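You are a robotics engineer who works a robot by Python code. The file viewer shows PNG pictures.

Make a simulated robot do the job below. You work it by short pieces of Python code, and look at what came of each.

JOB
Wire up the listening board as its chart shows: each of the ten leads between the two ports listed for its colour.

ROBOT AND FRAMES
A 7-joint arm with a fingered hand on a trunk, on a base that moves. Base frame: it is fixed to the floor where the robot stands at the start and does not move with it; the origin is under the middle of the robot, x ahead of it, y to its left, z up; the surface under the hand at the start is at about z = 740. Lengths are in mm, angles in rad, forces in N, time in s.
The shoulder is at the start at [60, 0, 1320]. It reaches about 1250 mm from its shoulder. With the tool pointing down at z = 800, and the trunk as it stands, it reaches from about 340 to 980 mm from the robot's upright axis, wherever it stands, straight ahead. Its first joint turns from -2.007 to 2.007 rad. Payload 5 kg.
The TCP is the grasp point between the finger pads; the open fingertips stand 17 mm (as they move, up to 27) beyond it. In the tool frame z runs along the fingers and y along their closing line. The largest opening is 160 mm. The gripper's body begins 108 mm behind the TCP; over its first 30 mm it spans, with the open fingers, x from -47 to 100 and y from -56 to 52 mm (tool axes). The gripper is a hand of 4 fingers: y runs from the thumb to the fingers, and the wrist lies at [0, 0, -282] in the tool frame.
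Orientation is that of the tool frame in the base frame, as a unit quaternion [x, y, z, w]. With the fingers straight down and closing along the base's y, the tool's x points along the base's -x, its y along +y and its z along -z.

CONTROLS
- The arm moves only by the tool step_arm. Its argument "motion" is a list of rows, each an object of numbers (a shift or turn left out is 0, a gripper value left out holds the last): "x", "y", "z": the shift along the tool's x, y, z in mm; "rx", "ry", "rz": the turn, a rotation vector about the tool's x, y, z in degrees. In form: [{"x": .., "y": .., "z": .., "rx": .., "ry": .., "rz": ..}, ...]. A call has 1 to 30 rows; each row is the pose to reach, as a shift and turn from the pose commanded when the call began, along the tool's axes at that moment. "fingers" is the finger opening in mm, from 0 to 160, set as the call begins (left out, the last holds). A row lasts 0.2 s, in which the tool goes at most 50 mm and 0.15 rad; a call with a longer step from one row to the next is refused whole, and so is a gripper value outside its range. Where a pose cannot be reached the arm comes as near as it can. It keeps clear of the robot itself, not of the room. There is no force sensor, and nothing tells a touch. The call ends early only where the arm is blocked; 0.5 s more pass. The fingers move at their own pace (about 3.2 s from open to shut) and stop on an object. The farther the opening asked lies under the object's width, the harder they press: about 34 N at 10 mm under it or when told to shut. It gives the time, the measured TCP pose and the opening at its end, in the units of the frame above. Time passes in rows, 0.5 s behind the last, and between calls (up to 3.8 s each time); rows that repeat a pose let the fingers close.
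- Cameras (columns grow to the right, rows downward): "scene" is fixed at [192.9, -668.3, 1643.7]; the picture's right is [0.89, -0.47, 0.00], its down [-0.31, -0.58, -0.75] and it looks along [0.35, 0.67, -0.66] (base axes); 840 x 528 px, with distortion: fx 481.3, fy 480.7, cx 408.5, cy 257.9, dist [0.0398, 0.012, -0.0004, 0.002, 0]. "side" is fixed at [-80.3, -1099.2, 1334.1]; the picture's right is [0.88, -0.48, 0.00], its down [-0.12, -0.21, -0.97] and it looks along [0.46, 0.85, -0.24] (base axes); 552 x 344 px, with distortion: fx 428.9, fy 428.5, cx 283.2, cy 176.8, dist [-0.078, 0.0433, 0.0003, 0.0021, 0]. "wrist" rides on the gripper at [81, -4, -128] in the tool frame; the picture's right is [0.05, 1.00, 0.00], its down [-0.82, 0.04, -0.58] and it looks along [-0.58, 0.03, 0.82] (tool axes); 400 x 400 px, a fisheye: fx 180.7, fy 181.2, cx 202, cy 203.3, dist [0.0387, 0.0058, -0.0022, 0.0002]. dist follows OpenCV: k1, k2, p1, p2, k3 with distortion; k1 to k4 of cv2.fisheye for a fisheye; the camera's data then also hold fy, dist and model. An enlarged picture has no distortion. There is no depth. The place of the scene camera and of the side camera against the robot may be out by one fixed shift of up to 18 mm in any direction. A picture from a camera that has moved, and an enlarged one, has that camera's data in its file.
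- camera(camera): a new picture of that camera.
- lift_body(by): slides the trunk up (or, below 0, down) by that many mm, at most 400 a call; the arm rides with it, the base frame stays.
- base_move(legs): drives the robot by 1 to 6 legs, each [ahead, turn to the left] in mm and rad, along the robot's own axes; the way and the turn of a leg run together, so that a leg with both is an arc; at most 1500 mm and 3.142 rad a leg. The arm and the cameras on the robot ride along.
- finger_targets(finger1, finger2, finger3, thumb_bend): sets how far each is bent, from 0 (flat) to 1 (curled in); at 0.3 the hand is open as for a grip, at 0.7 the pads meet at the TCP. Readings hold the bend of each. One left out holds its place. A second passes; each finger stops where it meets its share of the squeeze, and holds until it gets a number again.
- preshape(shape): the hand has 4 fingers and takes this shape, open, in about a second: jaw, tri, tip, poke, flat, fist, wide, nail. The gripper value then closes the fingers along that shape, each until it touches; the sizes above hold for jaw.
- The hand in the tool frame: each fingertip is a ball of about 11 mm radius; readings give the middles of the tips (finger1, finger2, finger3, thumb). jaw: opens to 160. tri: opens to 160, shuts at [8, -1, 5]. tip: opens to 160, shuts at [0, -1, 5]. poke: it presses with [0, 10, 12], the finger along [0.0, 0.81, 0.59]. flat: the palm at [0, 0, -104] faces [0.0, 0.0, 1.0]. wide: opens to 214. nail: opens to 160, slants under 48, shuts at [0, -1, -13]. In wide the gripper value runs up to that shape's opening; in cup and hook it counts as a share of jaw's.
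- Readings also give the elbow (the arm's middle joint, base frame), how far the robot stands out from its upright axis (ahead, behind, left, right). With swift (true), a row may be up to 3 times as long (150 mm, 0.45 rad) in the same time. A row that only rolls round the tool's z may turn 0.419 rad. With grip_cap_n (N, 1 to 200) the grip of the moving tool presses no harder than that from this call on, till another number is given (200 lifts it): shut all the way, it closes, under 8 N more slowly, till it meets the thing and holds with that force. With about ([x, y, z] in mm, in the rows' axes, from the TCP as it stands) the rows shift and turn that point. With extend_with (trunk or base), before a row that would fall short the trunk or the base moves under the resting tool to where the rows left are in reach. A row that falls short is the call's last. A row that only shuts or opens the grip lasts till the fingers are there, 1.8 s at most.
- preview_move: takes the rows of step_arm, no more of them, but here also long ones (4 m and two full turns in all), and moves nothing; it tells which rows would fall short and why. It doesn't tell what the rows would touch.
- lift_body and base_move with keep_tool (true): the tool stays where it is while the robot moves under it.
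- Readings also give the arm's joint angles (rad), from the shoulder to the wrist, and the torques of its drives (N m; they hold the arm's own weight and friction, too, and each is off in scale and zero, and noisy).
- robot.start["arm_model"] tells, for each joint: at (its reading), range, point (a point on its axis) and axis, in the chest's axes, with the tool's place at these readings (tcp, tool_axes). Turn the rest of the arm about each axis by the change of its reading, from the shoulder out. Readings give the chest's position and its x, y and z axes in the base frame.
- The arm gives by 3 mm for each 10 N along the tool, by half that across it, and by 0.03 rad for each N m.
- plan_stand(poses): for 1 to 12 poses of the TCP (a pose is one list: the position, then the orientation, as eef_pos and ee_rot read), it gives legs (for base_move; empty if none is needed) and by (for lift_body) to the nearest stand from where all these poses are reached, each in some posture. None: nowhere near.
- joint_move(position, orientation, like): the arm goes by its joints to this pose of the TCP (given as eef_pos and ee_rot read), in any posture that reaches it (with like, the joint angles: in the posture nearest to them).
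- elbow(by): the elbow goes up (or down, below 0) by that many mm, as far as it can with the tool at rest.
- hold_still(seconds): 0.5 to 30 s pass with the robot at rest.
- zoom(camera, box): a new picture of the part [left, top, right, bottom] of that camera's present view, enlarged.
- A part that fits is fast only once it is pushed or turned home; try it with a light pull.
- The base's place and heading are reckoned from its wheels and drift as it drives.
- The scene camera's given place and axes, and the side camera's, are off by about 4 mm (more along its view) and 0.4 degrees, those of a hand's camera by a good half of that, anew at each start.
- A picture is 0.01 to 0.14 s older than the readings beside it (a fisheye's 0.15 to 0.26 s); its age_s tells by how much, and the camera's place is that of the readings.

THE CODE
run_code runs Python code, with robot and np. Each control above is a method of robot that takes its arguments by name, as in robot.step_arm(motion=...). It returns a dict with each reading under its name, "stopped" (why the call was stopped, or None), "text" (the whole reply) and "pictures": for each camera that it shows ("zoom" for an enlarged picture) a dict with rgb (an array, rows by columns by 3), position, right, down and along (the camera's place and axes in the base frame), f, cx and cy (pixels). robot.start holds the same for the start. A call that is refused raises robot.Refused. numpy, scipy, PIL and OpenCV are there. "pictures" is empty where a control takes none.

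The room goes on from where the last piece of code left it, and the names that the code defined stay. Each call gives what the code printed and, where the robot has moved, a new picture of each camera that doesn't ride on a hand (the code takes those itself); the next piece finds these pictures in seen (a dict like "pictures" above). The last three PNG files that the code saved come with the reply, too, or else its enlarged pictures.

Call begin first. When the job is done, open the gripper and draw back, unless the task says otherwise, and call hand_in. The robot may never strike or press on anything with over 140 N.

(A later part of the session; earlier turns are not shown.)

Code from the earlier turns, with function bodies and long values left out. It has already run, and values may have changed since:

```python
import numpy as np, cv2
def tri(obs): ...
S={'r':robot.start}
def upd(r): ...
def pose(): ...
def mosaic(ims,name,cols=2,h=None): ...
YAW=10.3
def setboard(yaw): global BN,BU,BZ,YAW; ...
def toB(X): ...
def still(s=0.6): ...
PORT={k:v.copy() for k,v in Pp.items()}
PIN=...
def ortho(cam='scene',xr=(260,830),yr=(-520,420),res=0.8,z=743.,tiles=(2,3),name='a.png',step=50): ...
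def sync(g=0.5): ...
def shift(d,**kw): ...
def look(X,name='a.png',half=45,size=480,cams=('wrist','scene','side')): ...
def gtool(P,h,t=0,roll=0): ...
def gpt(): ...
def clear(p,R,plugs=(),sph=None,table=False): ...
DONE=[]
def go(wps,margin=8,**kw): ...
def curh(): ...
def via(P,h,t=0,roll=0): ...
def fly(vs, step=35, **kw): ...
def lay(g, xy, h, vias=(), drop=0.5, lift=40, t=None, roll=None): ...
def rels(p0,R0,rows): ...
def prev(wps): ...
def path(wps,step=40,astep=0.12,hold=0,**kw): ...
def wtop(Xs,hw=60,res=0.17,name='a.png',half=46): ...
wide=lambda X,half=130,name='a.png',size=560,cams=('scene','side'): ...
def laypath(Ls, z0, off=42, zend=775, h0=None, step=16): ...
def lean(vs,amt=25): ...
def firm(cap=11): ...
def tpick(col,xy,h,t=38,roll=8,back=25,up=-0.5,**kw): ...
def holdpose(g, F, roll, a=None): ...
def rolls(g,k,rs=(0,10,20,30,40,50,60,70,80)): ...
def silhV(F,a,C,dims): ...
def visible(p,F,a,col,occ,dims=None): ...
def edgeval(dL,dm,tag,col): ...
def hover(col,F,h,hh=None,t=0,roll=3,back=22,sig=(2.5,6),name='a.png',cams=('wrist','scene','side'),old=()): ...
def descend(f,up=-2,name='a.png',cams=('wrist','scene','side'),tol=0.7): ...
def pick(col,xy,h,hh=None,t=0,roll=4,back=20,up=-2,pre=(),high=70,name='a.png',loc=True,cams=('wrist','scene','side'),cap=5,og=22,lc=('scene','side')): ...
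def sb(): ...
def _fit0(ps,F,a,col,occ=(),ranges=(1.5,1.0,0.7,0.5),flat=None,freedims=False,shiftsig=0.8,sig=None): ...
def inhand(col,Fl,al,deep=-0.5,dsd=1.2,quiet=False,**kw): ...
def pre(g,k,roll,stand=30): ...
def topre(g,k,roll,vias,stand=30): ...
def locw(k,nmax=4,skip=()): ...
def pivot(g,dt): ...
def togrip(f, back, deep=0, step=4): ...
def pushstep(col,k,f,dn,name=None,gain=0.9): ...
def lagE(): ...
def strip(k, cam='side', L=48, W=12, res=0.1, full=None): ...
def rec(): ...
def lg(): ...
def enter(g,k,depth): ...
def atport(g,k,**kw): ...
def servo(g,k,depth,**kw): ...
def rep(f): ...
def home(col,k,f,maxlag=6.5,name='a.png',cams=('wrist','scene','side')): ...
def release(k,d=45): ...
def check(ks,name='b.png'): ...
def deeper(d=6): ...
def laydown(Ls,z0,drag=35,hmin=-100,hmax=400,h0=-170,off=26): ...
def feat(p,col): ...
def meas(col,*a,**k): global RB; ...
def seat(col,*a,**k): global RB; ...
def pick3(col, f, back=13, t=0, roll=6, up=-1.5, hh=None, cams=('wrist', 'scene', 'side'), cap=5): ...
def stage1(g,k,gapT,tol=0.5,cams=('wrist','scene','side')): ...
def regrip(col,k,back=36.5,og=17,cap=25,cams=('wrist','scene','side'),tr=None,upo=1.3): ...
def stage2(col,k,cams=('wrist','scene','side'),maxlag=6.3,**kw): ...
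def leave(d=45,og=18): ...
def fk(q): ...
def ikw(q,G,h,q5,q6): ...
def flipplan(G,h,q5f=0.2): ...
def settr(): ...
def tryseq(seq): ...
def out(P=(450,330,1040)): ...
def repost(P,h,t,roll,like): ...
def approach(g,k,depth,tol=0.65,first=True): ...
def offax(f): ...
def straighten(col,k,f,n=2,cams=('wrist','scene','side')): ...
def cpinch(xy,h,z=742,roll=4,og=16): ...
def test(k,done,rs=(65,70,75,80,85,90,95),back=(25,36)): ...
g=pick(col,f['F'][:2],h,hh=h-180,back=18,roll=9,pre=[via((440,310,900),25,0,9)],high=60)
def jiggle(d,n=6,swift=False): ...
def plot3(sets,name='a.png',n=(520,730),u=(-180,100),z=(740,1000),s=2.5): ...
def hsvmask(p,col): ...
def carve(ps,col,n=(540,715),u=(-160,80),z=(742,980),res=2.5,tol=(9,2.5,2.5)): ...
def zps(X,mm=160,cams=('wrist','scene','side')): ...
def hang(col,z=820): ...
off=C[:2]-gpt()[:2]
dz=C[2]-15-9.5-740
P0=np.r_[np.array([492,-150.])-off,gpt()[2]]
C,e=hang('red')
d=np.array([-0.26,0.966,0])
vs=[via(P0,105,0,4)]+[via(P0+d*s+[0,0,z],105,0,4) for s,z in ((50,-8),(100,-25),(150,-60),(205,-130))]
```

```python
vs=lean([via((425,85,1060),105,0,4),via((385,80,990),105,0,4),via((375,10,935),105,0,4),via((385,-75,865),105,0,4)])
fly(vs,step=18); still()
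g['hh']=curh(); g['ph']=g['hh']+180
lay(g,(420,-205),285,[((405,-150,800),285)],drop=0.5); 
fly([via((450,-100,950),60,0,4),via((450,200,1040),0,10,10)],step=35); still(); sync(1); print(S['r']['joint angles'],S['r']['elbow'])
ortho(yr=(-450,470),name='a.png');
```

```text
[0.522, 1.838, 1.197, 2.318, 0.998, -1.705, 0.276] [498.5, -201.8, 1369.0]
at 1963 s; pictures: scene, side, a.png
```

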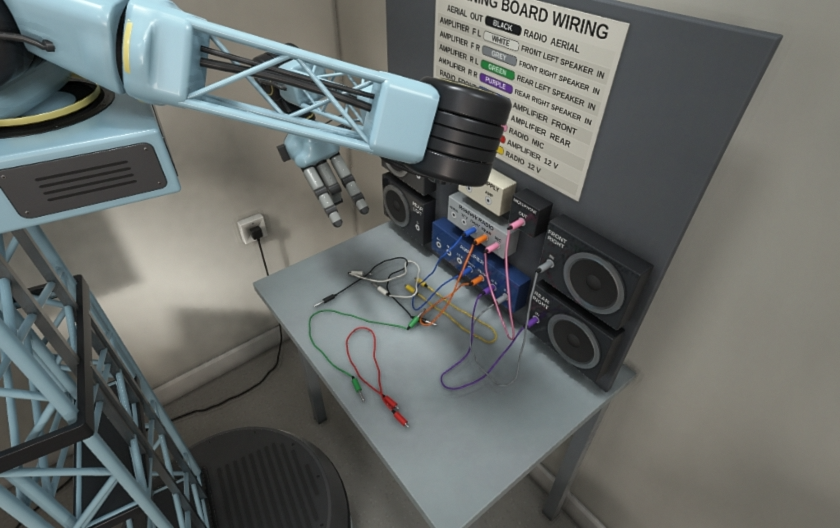

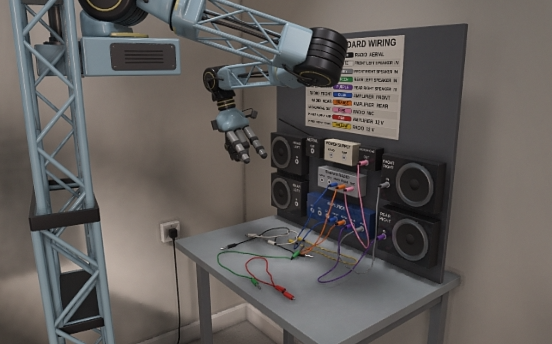

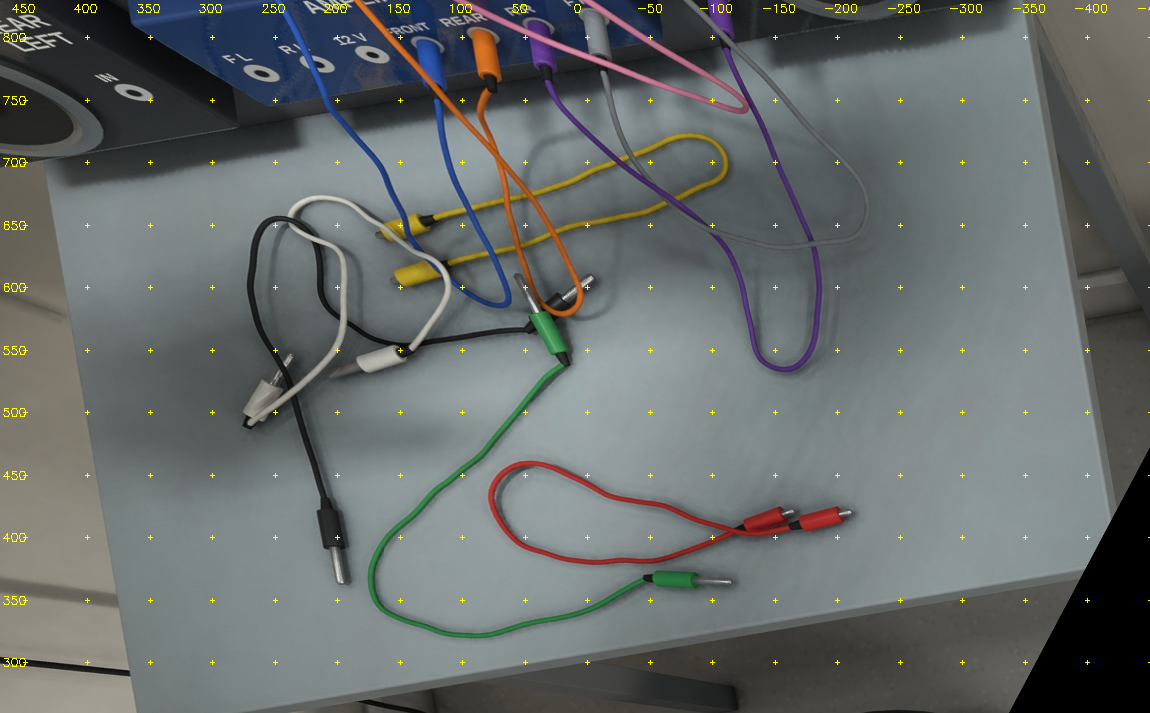

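```python
repost((480,60,1040),-10,25,8,like=[0,1.1,0,2.2,0.2,-0.9,0.3])
g=tpick('red',(418,-203),-78,back=25,roll=8,t=39,pre=[via((450,-100,930),-60,35,8)]); print(g['txt'],S['r']['joint angles'],S['r']['elbow'])
```

```text
(array([ 0. ,  0.2, -0. ]), array([ 0.1, -0.2, -0.2])) [522.8, -148.4, 1640.6] [0.367, 1.26, 0.639, 2.464, 0.738, -1.19, 0.901]
red F [ 418.1 -203.3  746. ] h -75.8 e -0.0 q ['59/80', '25/76'] sh [] sd [0.1 0.2 0.1 0.4 0.2]
red F [ 418.4 -202.9  746.1] h -73.6 e -0.0 q ['51/78', '30/80', '14/78'] sh [-0.5  0.8 -0.2] sd [0.2 0.2 0.1 0.3 0.2]
descend  [ 1.2 -1.   0.1] 50/83 [ 1.1 -0.4  1.6] 46/82 [ 1.  -0.9  0.4] 32/78
t 1979.5 [0.09, 0.74, 0.09, 0.58] [[116, -9], [11, -11], [117, -10], [-18, -14]]
inhand: back 23.6 deep -0.6 lat -0.8 tilt 49.7 yaw 1.3 q 39/47 47/56 28/57 F [ 416.7 -204.   752.3]
t 1982.6 [0.01, 0.74, 0.01, 0.59] [[125, -15], [11, -11], [126, -14], [-18, -14]]
inhand: back 23.7 deep -0.6 lat -0.9 tilt 49.7 yaw 2.4 q 40/47 41/54 24/56 F [ 416.3 -204.2  752.3]
back 23.7 deep -0.6 lat -0.9 tilt 49.7 yaw 2.4 q 40/47 41/54 24/56 [0.604, 1.819, 0.382, 1.88, 0.78, -1.351, 1.508] [461.1, -254.6, 1356.2]
at 1983 s; pictures: scene, side, a.png
```

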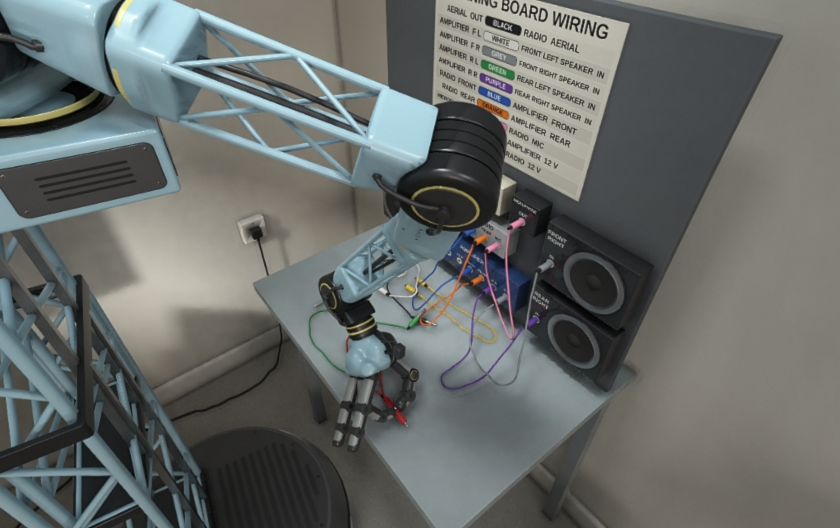

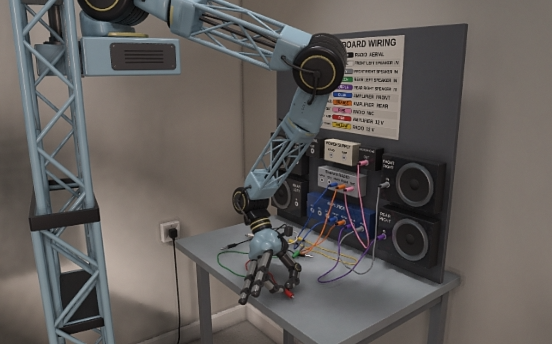

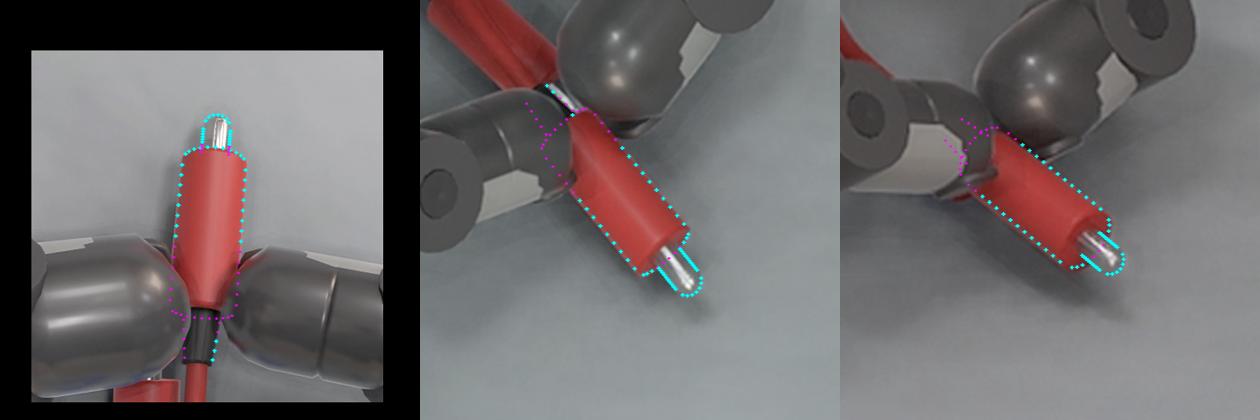

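```python
rolls(g,'a12',rs=(60,70,75,80,85,90,95)); print(PIN['red'])
```

```text
60: -10.0 f1 | -10.0 f1 | vis [37, 52]
70: -0.8 f1 | -0.8 f1 | vis [55, 52]
75: -5.5 f3 | -5.5 f3 | vis [56, 52]
80: -7.6 f3 | -7.6 f3 | vis [56, 52]
85: -0.8 f1 | -0.8 f1 | vis [56, 52]
90: -0.8 f1 | -0.8 f1 | vis [57, 51]
95: -0.8 f1 | -0.8 f1 | vis [56, 51]
(2.65, 9.5)
at 1983 s; pictures: none, as the robot has not moved
```

```python
def tab(k,t,rs=(70,80,85,88,90,93,96),bs=(27,29,36.5,45,55,75)):
    for r in rs: print(r,['%.0f %s'%clear(*gtool(PORT[k]-BN*b,YAW,t,r),DONE,table=True) for b in bs])
tab('a12',g['tilt']); tab('a12',39,rs=(85,90,93))
T=g['tilt']
vs=[via((425,-170,800),-70,T,25),via((450,-90,860),-45,T,55),via((500,20,880),-15,T,75),via((560,130,870),YAW,T,88)]
for v in vs: print(prev([gtool(*v)])[:200])
```

```text
70 ['6 f3', '7 f3', '11 f3', '12 f1', '14 f1', '17 f1']
80 ['-7 f3', '-6 f3', '1 f3', '10 f3', '20 f3', '36 thumb']
85 ['3 f3', '3 f3', '7 f3', '13 f3', '22 f3', '32 thumb']
88 ['8 f1', '10 f1', '12 f3', '18 f3', '25 f3', '30 thumb']
90 ['8 f1', '10 f1', '16 f3', '21 f3', '26 wrist', '26 wrist']
93 ['8 f1', '10 f1', '16 wrist', '16 wrist', '16 wrist', '16 wrist']
96 ['7 wrist', '7 wrist', '7 wrist', '7 wrist', '7 wrist', '7 wrist']
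85 ['2 f1', '4 f1', '12 f1', '19 f3', '27 f3', '33 thumb']
90 ['2 f1', '4 f1', '12 f1', '20 f1', '26 wrist', '26 wrist']
93 ['2 f1', '4 f1', '12 f1', '14 wrist', '14 wrist', '14 wrist']
every row is in reach
every row is in reach
every row is in reach
would fall short: row 3, 4 (row 3: the arm would meet the robot's body; short by 25.0 mm and 0.14 rad; the last pose is in reach with the trunk moved by -50.0 mm; with extend_with the robot looks for
at 1983 s; pictures: scene, side
```

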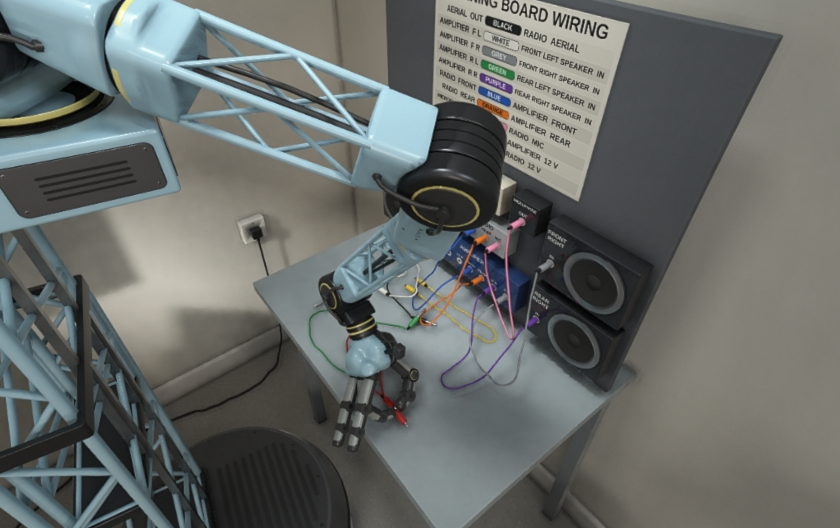

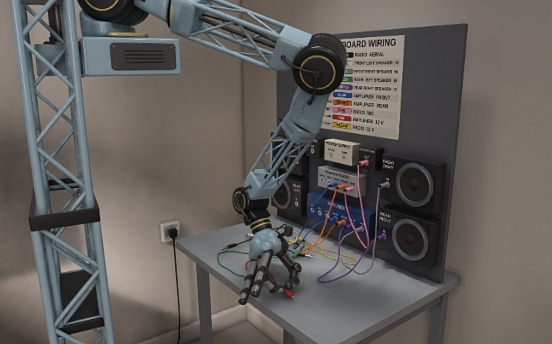

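```python
def pv(vs,extra=()):
    return prev([gtool(*v) for v in vs]+list(extra))[:420]
P_=lambda k,dn,du=0,dz=0: PORT[k]-BN*dn+BU*du+BZ*dz
vs=[via((425,-170,800),-70,40,25),via((460,-90,860),-45,38,55),via((520,20,880),-15,36,75),via((590,140,875),YAW,36,86),via(P_('a12',85,50,10),YAW,44,88)]
print(pv(vs)); print(pv(vs,[pre(g,'a12',89,22),pre(g,'a12',89,-5)]))
```

```text
would fall short: row 7 (row 7: the arm would meet the robot's body; short by 17.0 mm and 0.052 rad; the last pose is in reach with the trunk moved by -50.0 mm; with extend_with the robot looks for a place from which the rows are in reach)
would fall short: row 7, 8 (row 7: the arm would meet the robot's body; short by 17.0 mm and 0.052 rad; another posture of the arm reaches the last pose; with extend_with the robot looks for a place from which the rows are in reach)
at 1983 s; pictures: scene, side
```

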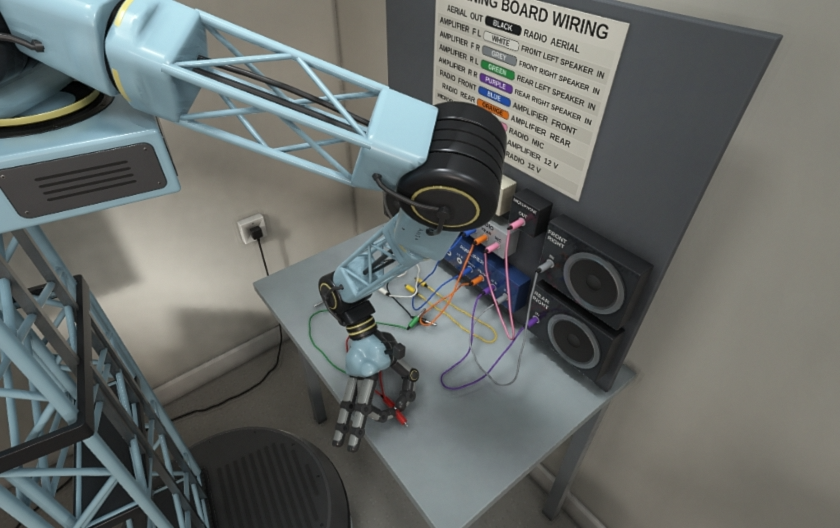

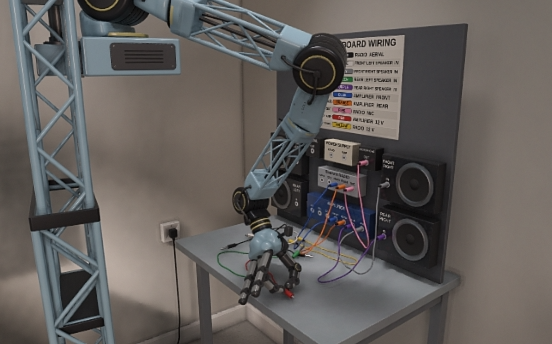

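```python
fly(vs[:2],step=15); still(); print(S['r']['elbow'],S['r']['joint angles'])
r=upd(robot.elbow(by=200)); print(r['text'][:200]); still(); print(sync(1),S['r']['elbow'],S['r']['joint angles'])
print(pv(vs[2:],[pre(g,'a12',89,22),pre(g,'a12',89,-5)]))
look(gpt(),'a.png',half=60,size=420)
```

```text
[536.1, -74.4, 1384.9] [0.194, 1.768, 0.478, 1.73, 1.346, -1.646, 0.654]
t: 1988.8
eef_pos: [463.9, -96.2, 860.3]
ee_rot: [0.832, -0.183, 0.099, 0.515]
finger_gap: 130.9
shape: fingers
bend: [0.01, 0.74, 0.02, 0.59]
fingertips: [[29.6, 125.3, -14.9], [-0.7, 10.8, -11.3], [
(array([ 3.7, -3.4,  0.8]), array([-0.2, -0.2, -0. ])) [547.2, 85.5, 1437.2] [-0.161, 1.649, 0.176, 1.726, 1.658, -1.246, 0.682]
would fall short: row 4, 5 (row 4: the arm would meet the robot's body; short by 24.0 mm and 0.07 rad; another posture of the arm reaches the last pose; with extend_with the robot looks for a place from which the rows are in reach)
at 1989 s; pictures: scene, side, a.png
```

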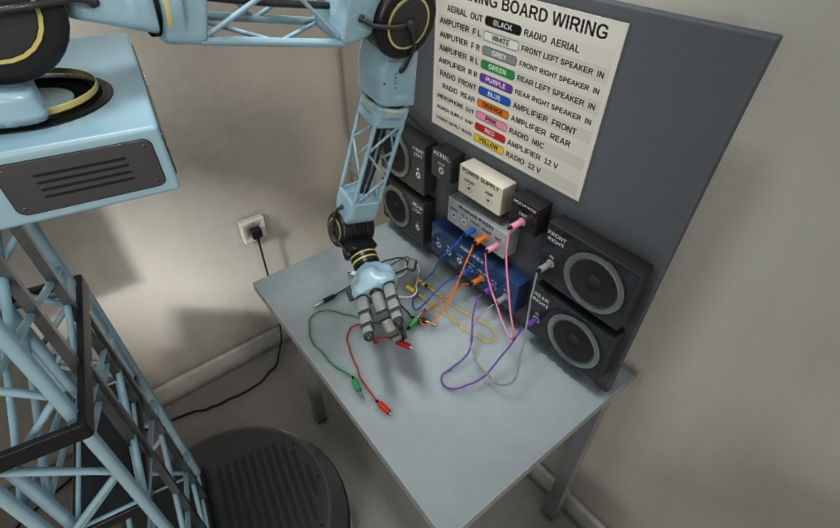

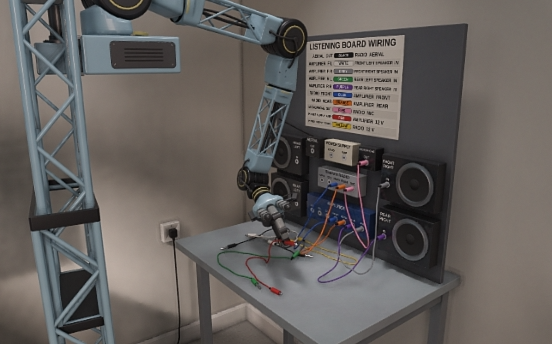

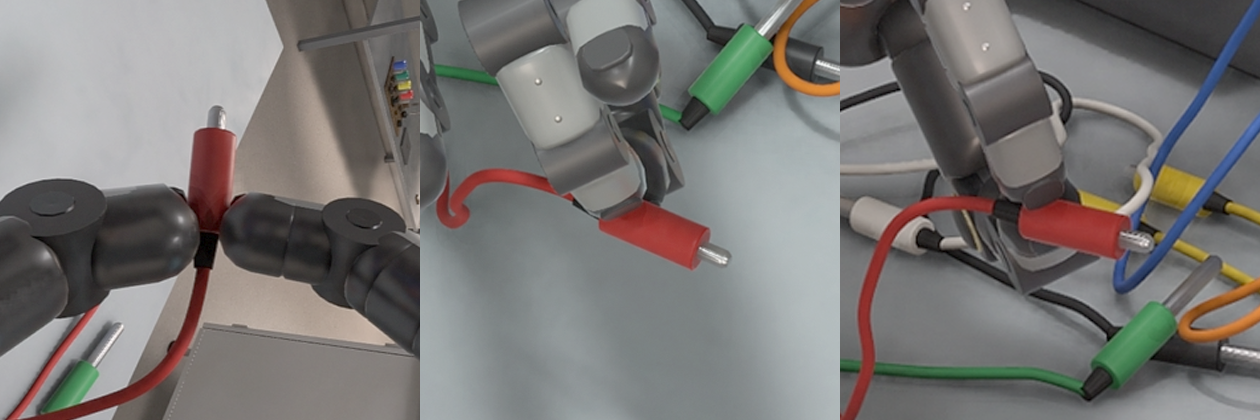

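```python
g0=g; g=inhand('red',g['Fl'],g['al'],sig=(1,4),name=None); 
for t in (39,44,50):
    for r in (70,85,90):
        s=pv(vs[2:4],[gtool(P_('a12',85,50,10),YAW,t,r),gtool(P_('a12',56),YAW,t,r),gtool(P_('a12',28),YAW,t,r)]); print(t,r,s[:170])
for j in robot.start['arm_model']['joints'] if 'joints' in robot.start['arm_model'] else []: print(j['range'])
print(S['r'].keys()); print(S['r']['chest'] if 'chest' in S['r'] else '')
```

```text
inhand: back 23.8 deep -1.5 lat -0.9 tilt 47.1 yaw 2.4 q 49/55 52/58 55/69 F [ 476.2 -112.5  857. ]
39 70 every row is in reach
39 85 every row is in reach
39 90 would fall short: row 4, 5, 6 (row 4: the arm would meet the robot's body; short by 31.0 mm and 0.07 rad; the last pose is in reach with the trunk moved by -50.0 mm; with
44 70 every row is in reach
44 85 every row is in reach
44 90 would fall short: row 4, 5, 6 (row 4: the arm would meet the robot's body; short by 33.0 mm and 0.087 rad; the last pose is in reach with the trunk moved by -50.0 mm; wit
50 70 every row is in reach
50 85 every row is in reach
50 90 would fall short: row 4, 5, 6 (row 4: the arm would meet the robot's body; short by 33.0 mm and 0.157 rad; the last pose is in reach with the trunk moved by -50.0 mm; wit
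dict_keys(['stopped', 'text', 't', 'eef_pos', 'ee_rot', 'finger_gap', 'shape', 'bend', 'fingertips', 'joint angles', 'joint torques', 'elbow', 'trunk travel left (down, up)', 'robot x, y, heading', 'stands out', 'chest position', 'chest axes', 'pictures'])
at 1989 s; pictures: scene, side, 6803_zoom.png, 6805_zoom.png, 6807_zoom.png
```

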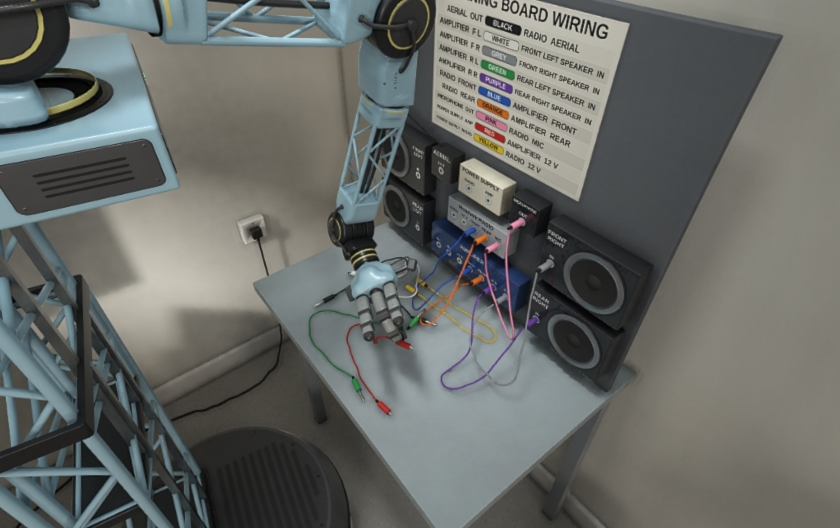

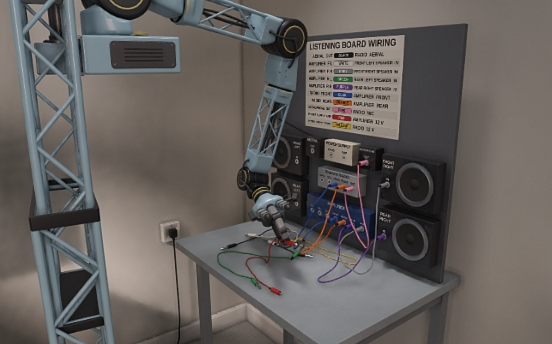

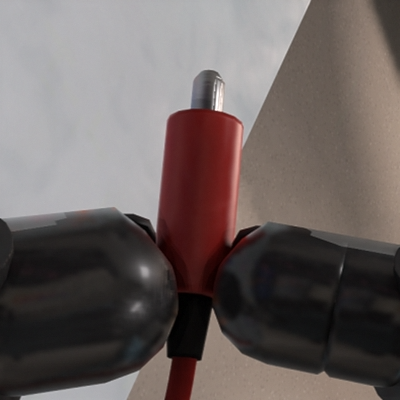

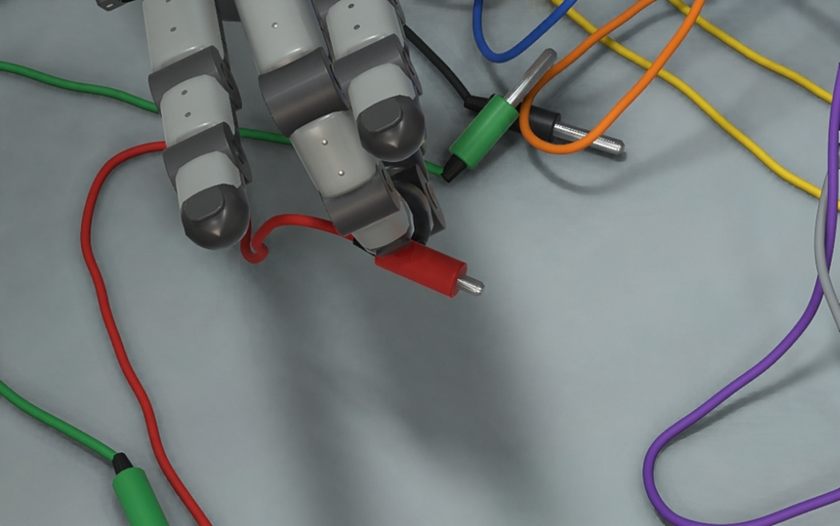

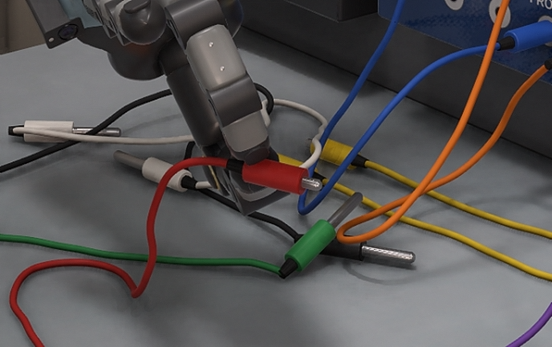

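```python
print(S['r']['trunk travel left (down, up)'],S['r']['chest position'])
r=upd(robot.lift_body(by=-80,keep_tool=True)); print(r['stopped']); S['cmd']=pose(); still(); print(sync(1),S['r']['elbow'],S['r']['joint angles'],S['r']['chest position'])
g['hh']=g0['hh']; g['ph']=g0['ph']
print(pv(vs[2:],[pre(g,'a12',89,22),pre(g,'a12',89,-5)]))
```

```text
[-874.0, 116.0] [0.5, 0.9, 1521.8]
None
(array([-0.1, -0.2, -0.1]), array([-0. , -0.1, -0. ])) [553.8, 85.4, 1437.6] [-0.15, 1.489, 0.19, 1.901, 1.676, -1.255, 0.698] [-0.0, 0.2, 1440.3]
every row is in reach
at 1992 s; pictures: scene, side
```

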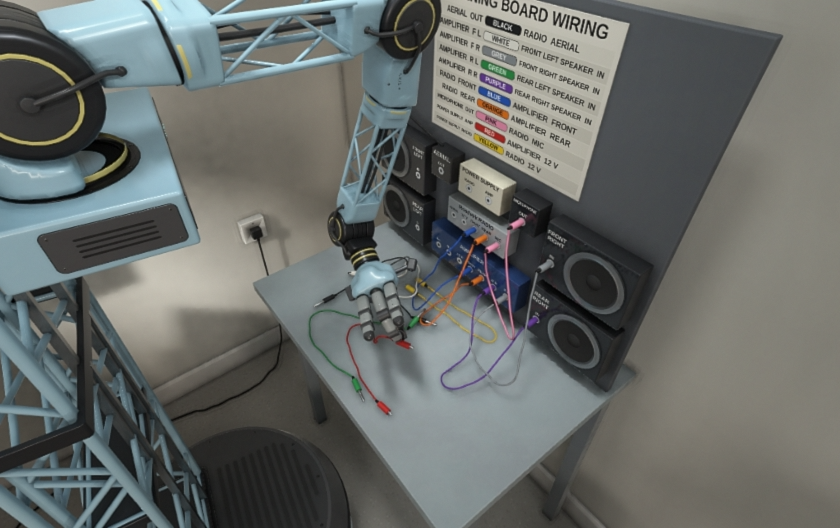

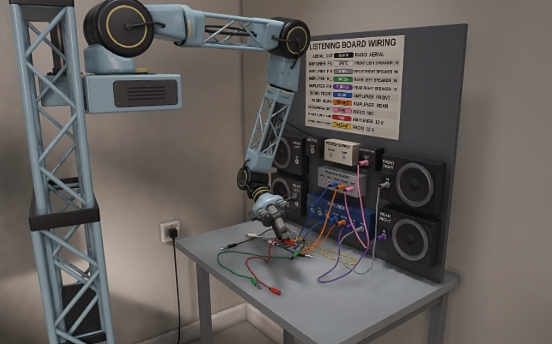

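```python
k='a12'; T=g['tilt']
vs=[via((520,30,885),-15,36,75),via((585,150,875),YAW,38,86),via(P_(k,70,60,10),YAW,45,88)]
fly(vs,step=18); p,R=pre(g,k,89,14); go([(p+BU*25,R),(p,R)],step=10); S['tr']=(T,89); S['h']=YAW; still(); sync(1)
g=atport(g,k,sig=(1.5,6)); wide(PORT[k]-BN*70,half=130,size=600,name='b.png'); print(S['r']['elbow'],S['r']['joint angles'])
```

```text
tip [-14.2   0.2   0.5] front [-23.7  -0.    0.5] dir u 1.4 z -0.2 | back 24.1 deep -2.0 lat -1.0 tilt 45.8 yaw 2.0 q 52/53 37/53 40/54 ['a12', 'aRL', 'aFL', 'r12', 0.04]
[455.4, 284.5, 1318.0] [-0.628, 1.731, -0.079, 1.604, 1.203, -1.522, 0.199]
at 1999 s; pictures: scene, side, a.png, b.png
```

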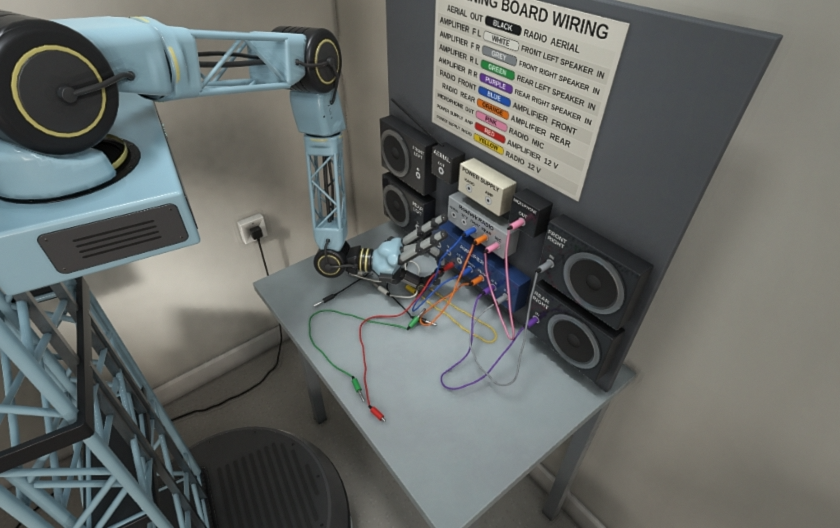

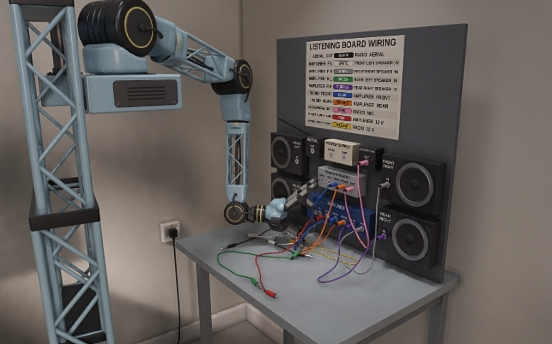

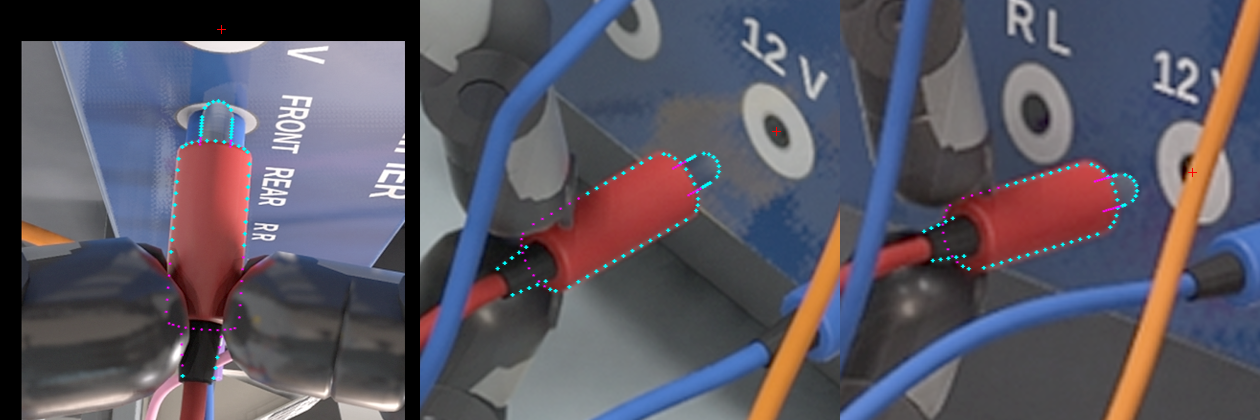

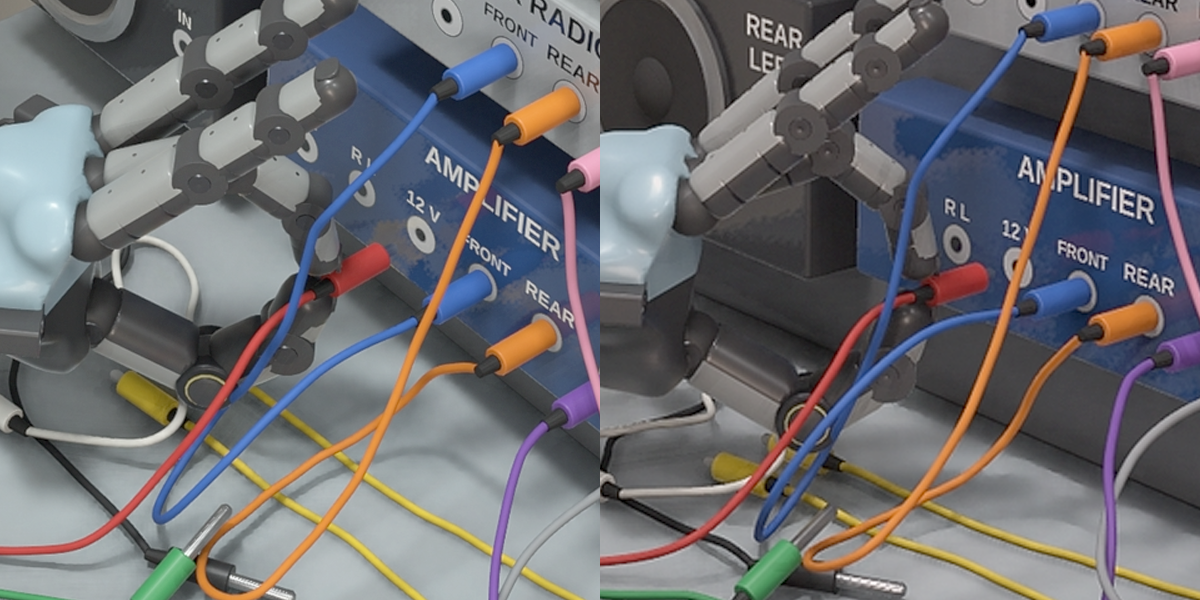

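```python
f=stage1(g,k,2.5); rep(f); print(clear(*f['hand'],DONE)); mosaic([strip(k,'side'),strip(k,'scene')],'b.png',2)
```

```text
tip [-3.8 -0.2 -0.9] front [-13.3  -0.2  -1. ] dir u 0.3 z 0.3 | back 24.1 deep -2.0 lat -0.9 tilt 45.6 yaw 2.5 q 39/53 37/54 37/53 ['aRL', 'aFL', 'r12', 'rAer', 0.06]
tip [-2.4  0.1 -1.2] front [-11.9   0.1  -1.2] dir u -0.0 z 0.2 | back 24.1 deep -2.0 lat -1.0 tilt 46.0 yaw 2.4 q 43/51 38/53 37/50 ['aRL', 'aFL', 'r12', 'rAer', 0.09]
tip [-1.5 -0.4 -0.2] front [-11.   -0.4  -0.2] dir u 0.3 z -0.0 | back 24.1 deep -2.1 lat -0.8 tilt 45.6 yaw 2.2 q 40/51 47/55 39/52 ['aRL', 'aFL', 'r12', 'rAer', 0.05]
tip [ 0.4 -0.1  0.1] front [-9.1 -0.1  0.1] dir u 0.2 z -0.2 | back 24.1 deep -2.2 lat -0.9 tilt 45.8 yaw 2.0 q 38/45 40/47 34/48 ['aRL', 'aFL', 'r12', 'rAer', 0.06]
tip [-2.8 -0.3 -0. ] front [-12.3  -0.3   0. ] dir u 0.2 z -0.2 | back 24.1 deep -2.1 lat -0.9 tilt 45.7 yaw 2.1 q 40/51 37/56 45/53 ['aRL', 'aFL', 'r12', 'rAer', 0.05]
tip [ 1.1  0.4 -0.1] front [-8.4  0.1  0.1] dir u 2.0 z -1.0 | back 23.9 deep -2.3 lat -1.2 tilt 43.9 yaw 1.2 q 45/46 31/45 33/44 ['aRL', 'aFL', 'r12', 'rAer', 0.05]
lag [-2.2  0.7  0.4]
tip [ 2.9  0.2 -0.2] front [-6.6  0.1 -0.1] dir u 0.4 z -0.5 | back 22.8 deep -3.0 lat -1.2 tilt 45.4 yaw 1.8 q 40/42 36/48 31/48 ['aRL', 'aFL', 'r12', 0.01]
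seat: gap0 7.0 front [-6.5 -0.1  0.1] dir 0.8 -0.8 35/41 33/47 28/45 grip [-29.6   2.8   1.4]
seat: gap0 5.8 front [-5.3 -0.2  0. ] dir 1.6 -0.1 31/37 33/44 29/46 grip [-28.6   3.    1. ]
   back 23.4 lag [-2.9  0.7  0.2] dT [-0.3 -3.2 -2.5 -2.3 -1.3 -0.1 -0.2]
seat: gap0 3.8 front [-4.2  0.5 -0.4] dir 4.4 0.5 28/37 32/45 26/45 grip [-27.2   2.    0.4]
   back 23.0 lag [-2.9 -0.5 -0.6] dT [-0.3 -3.3 -3.7 -2.4 -1.5 -0.2 -0. ]
   back 23.0 lag [-2.9 -0.5 -0.6] dT [-0.3 -3.3 -3.7 -2.4 -1.5 -0.2 -0. ]
(np.float64(1.031322221542382), 'f1')
at 2013 s; pictures: scene, side, a.png, b.png
```

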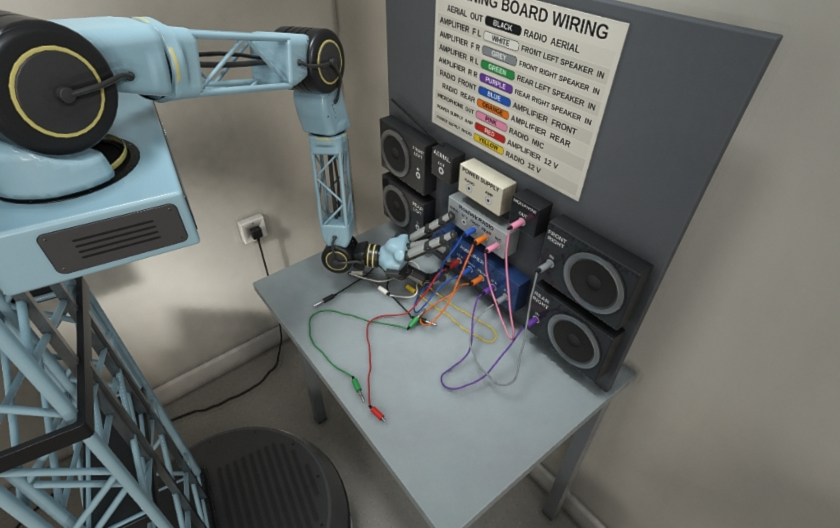

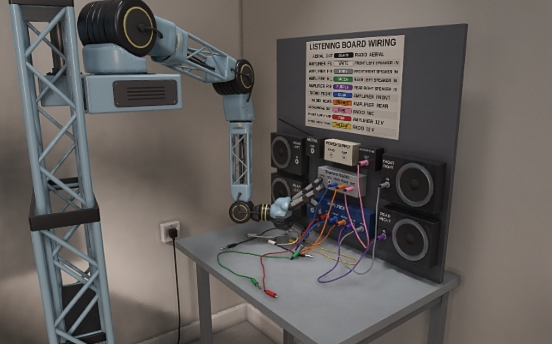

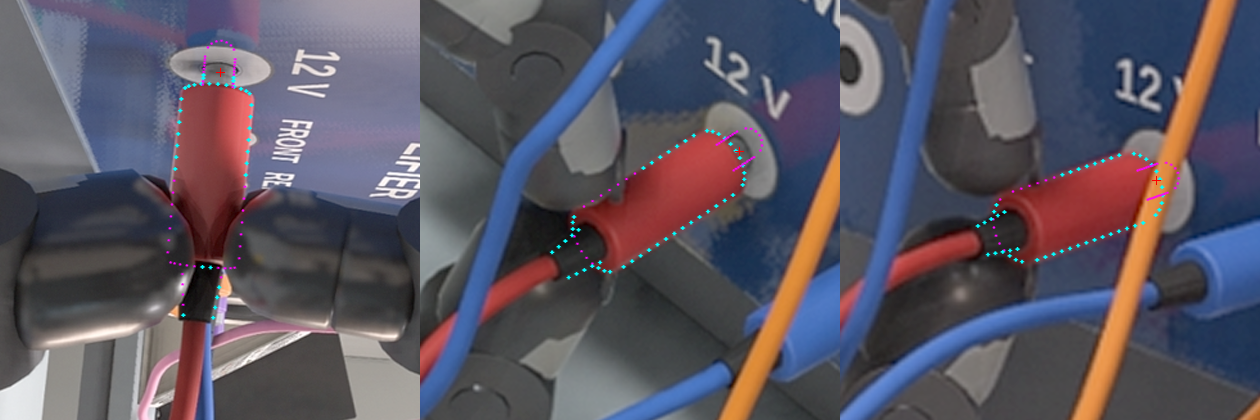

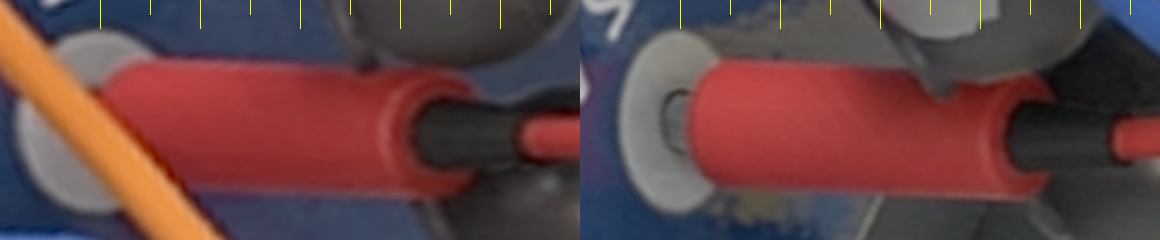

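```python
shift(BU*1.2,step=2); still(); f=seat('red',k,name=None); rep(f)
f=stage2('red',k,tr=(42,89)); print(clear(*f['hand'],DONE))
```

```text
seat: gap0 3.8 front [-4.   0.6 -0.4] dir 1.2 -0.5 26/31 27/42 26/46 grip [-27.2   3.9   0.7]
   back 23.2 lag [-2.9  0.4  0.1] dT [-1.4 -4.2 -3.4 -2.8 -1.9 -0.5  0.1]
seat: gap0 4.2 front [-4.2 -0.  -0. ] dir 1.5 -0.1 44/55 36/51 39/54 grip [-25.5   2.1   0.8]
seat: gap0 3.5 front [-3.7  0.5 -0.3] dir 1.2 -0.3 43/55 37/55 34/55 grip [-40.4   0.8   0.7]
seat: gap0 5.0 front [-4.4 -0.3  0.2] dir 1.5 -0.2 48/57 30/52 40/55 grip [-40.7  -0.7   0.9]
seat: gap0 5.0 front [-4.5 -0.2  0.1] dir 2.1 0.2 45/46 28/46 31/47 grip [-41.   -0.6   0.8]
   back 36.5 lag [-0.4  0.1  0. ] dT [-0.5 -0.6 -0.5 -1.1 -0.3 -0.2  0.1]
seat: gap0 5.0 front [-4.4 -0.2  0.1] dir 2.0 0.4 44/46 28/46 28/47 grip [-40.9  -0.5   0.7]
seat: gap0 3.8 front [-4.   0.5 -0.1] dir 1.1 0.8 37/40 29/46 31/47 grip [-40.4   0.7   0.5]
seat: gap0 3.8 front [-4.1  0.3 -0. ] dir 0.8 0.4 33/40 26/46 23/47 grip [-40.4   0.8   0.7]
   back 36.3 lag [-1.4 -0.  -0.1] dT [-0.6 -3.5 -2.  -3.6 -1.4 -0.3  0.1]
seat: gap0 3.8 front [-3.8  0.   0.2] dir 1.0 0.5 39/39 29/46 26/46 grip [-40.   -0.1   1. ]
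   back 36.2 lag [-2.3 -1.3  1. ] dT [ 0.1 -6.6 -3.  -5.  -2.5 -0.7  0.1]
seat: gap0 1.0 front [-0.3  0.7  0.1] dir 1.3 0.9 28/28 25/35 26/37 grip [-37.5   0.7   0.6]
   back 37.2 lag [-1.7 -0.1  0.1] dT [ 0.3 -5.4 -2.3 -5.3 -1.9 -0.3  0.1]
seat: gap0 1.0 front [-0.9 -0.2  0.4] dir 0.2 0.9 18/32 24/37 19/37 grip [-37.9   2.1   1. ]
   back 37.0 lag [-4.  -0.1 -0.3] dT [-0.1 -5.5 -2.9 -5.6 -2.6 -0.1  0.1]
seat: gap0 1.0 front [-0.4 -0.1  0.4] dir -0.0 1.1 18/33 23/40 28/40 grip [-37.4   2.5   0.7]
   back 37.0 lag [-6.1  0.1 -0.6] dT [-1.8 -7.8 -3.  -9.  -4.   0.1  0. ]
seat: gap0 1.0 front [-0.6 -0.2  0.4] dir -0.3 1.2 18/33 22/37 22/40 grip [-37.4   2.5   0.6]
   back 36.8 lag [-8.2  0.2 -0.7] dT [ -2.2 -11.6  -4.5 -10.9  -5.3  -0.3  -0. ]
(np.float64(12.724548059613767), 'f1')
at 2035 s; pictures: scene, side, a.png, b.png
```

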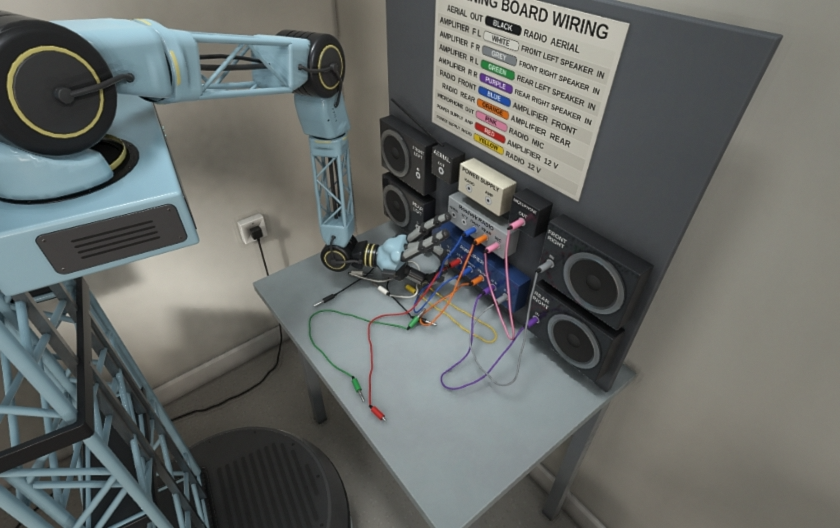

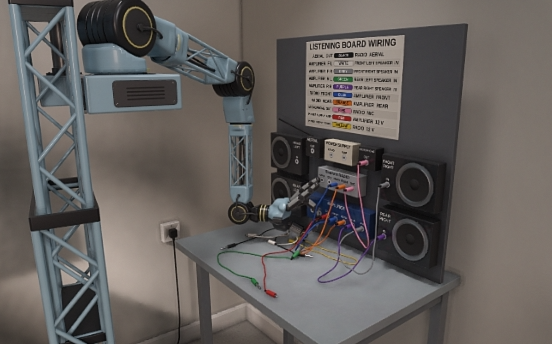

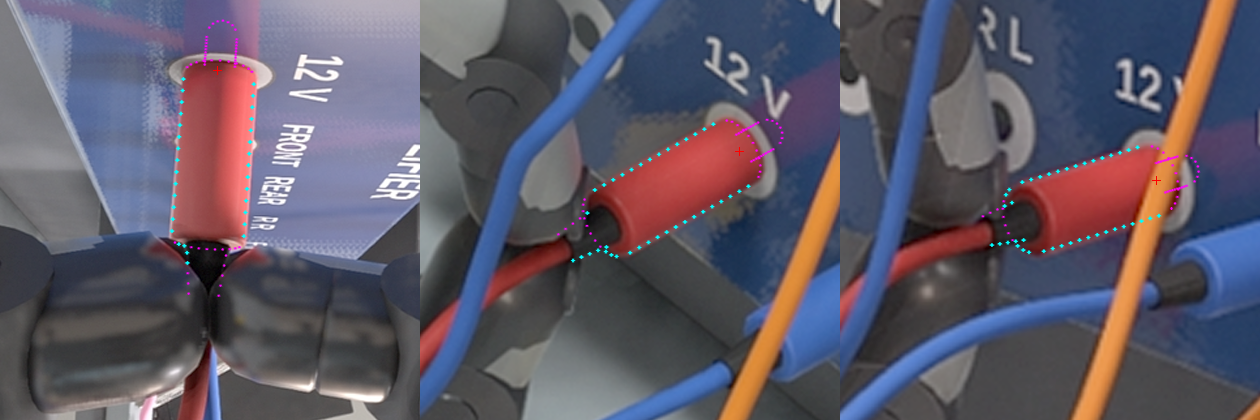

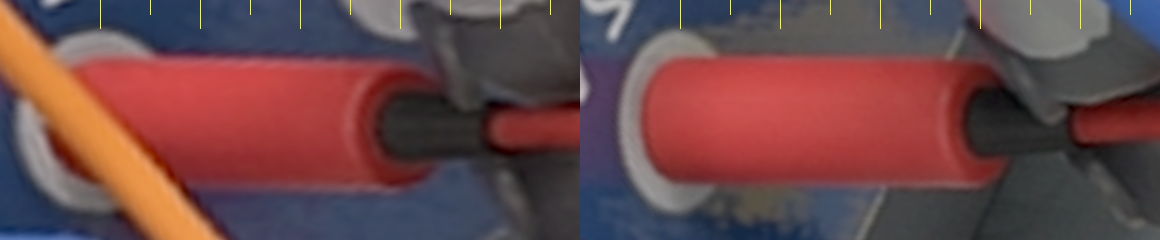

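```python
release(k); out(); check(['a12','aF','rF']); ortho(yr=(-450,470),name='a.png');
```

```text
[474.5, 117.2, 1690.2] [-0.216, 0.981, 0.714, 2.169, 1.651, -0.826, 0.504]
at 2048 s; pictures: scene, side, b.png, a.png
```

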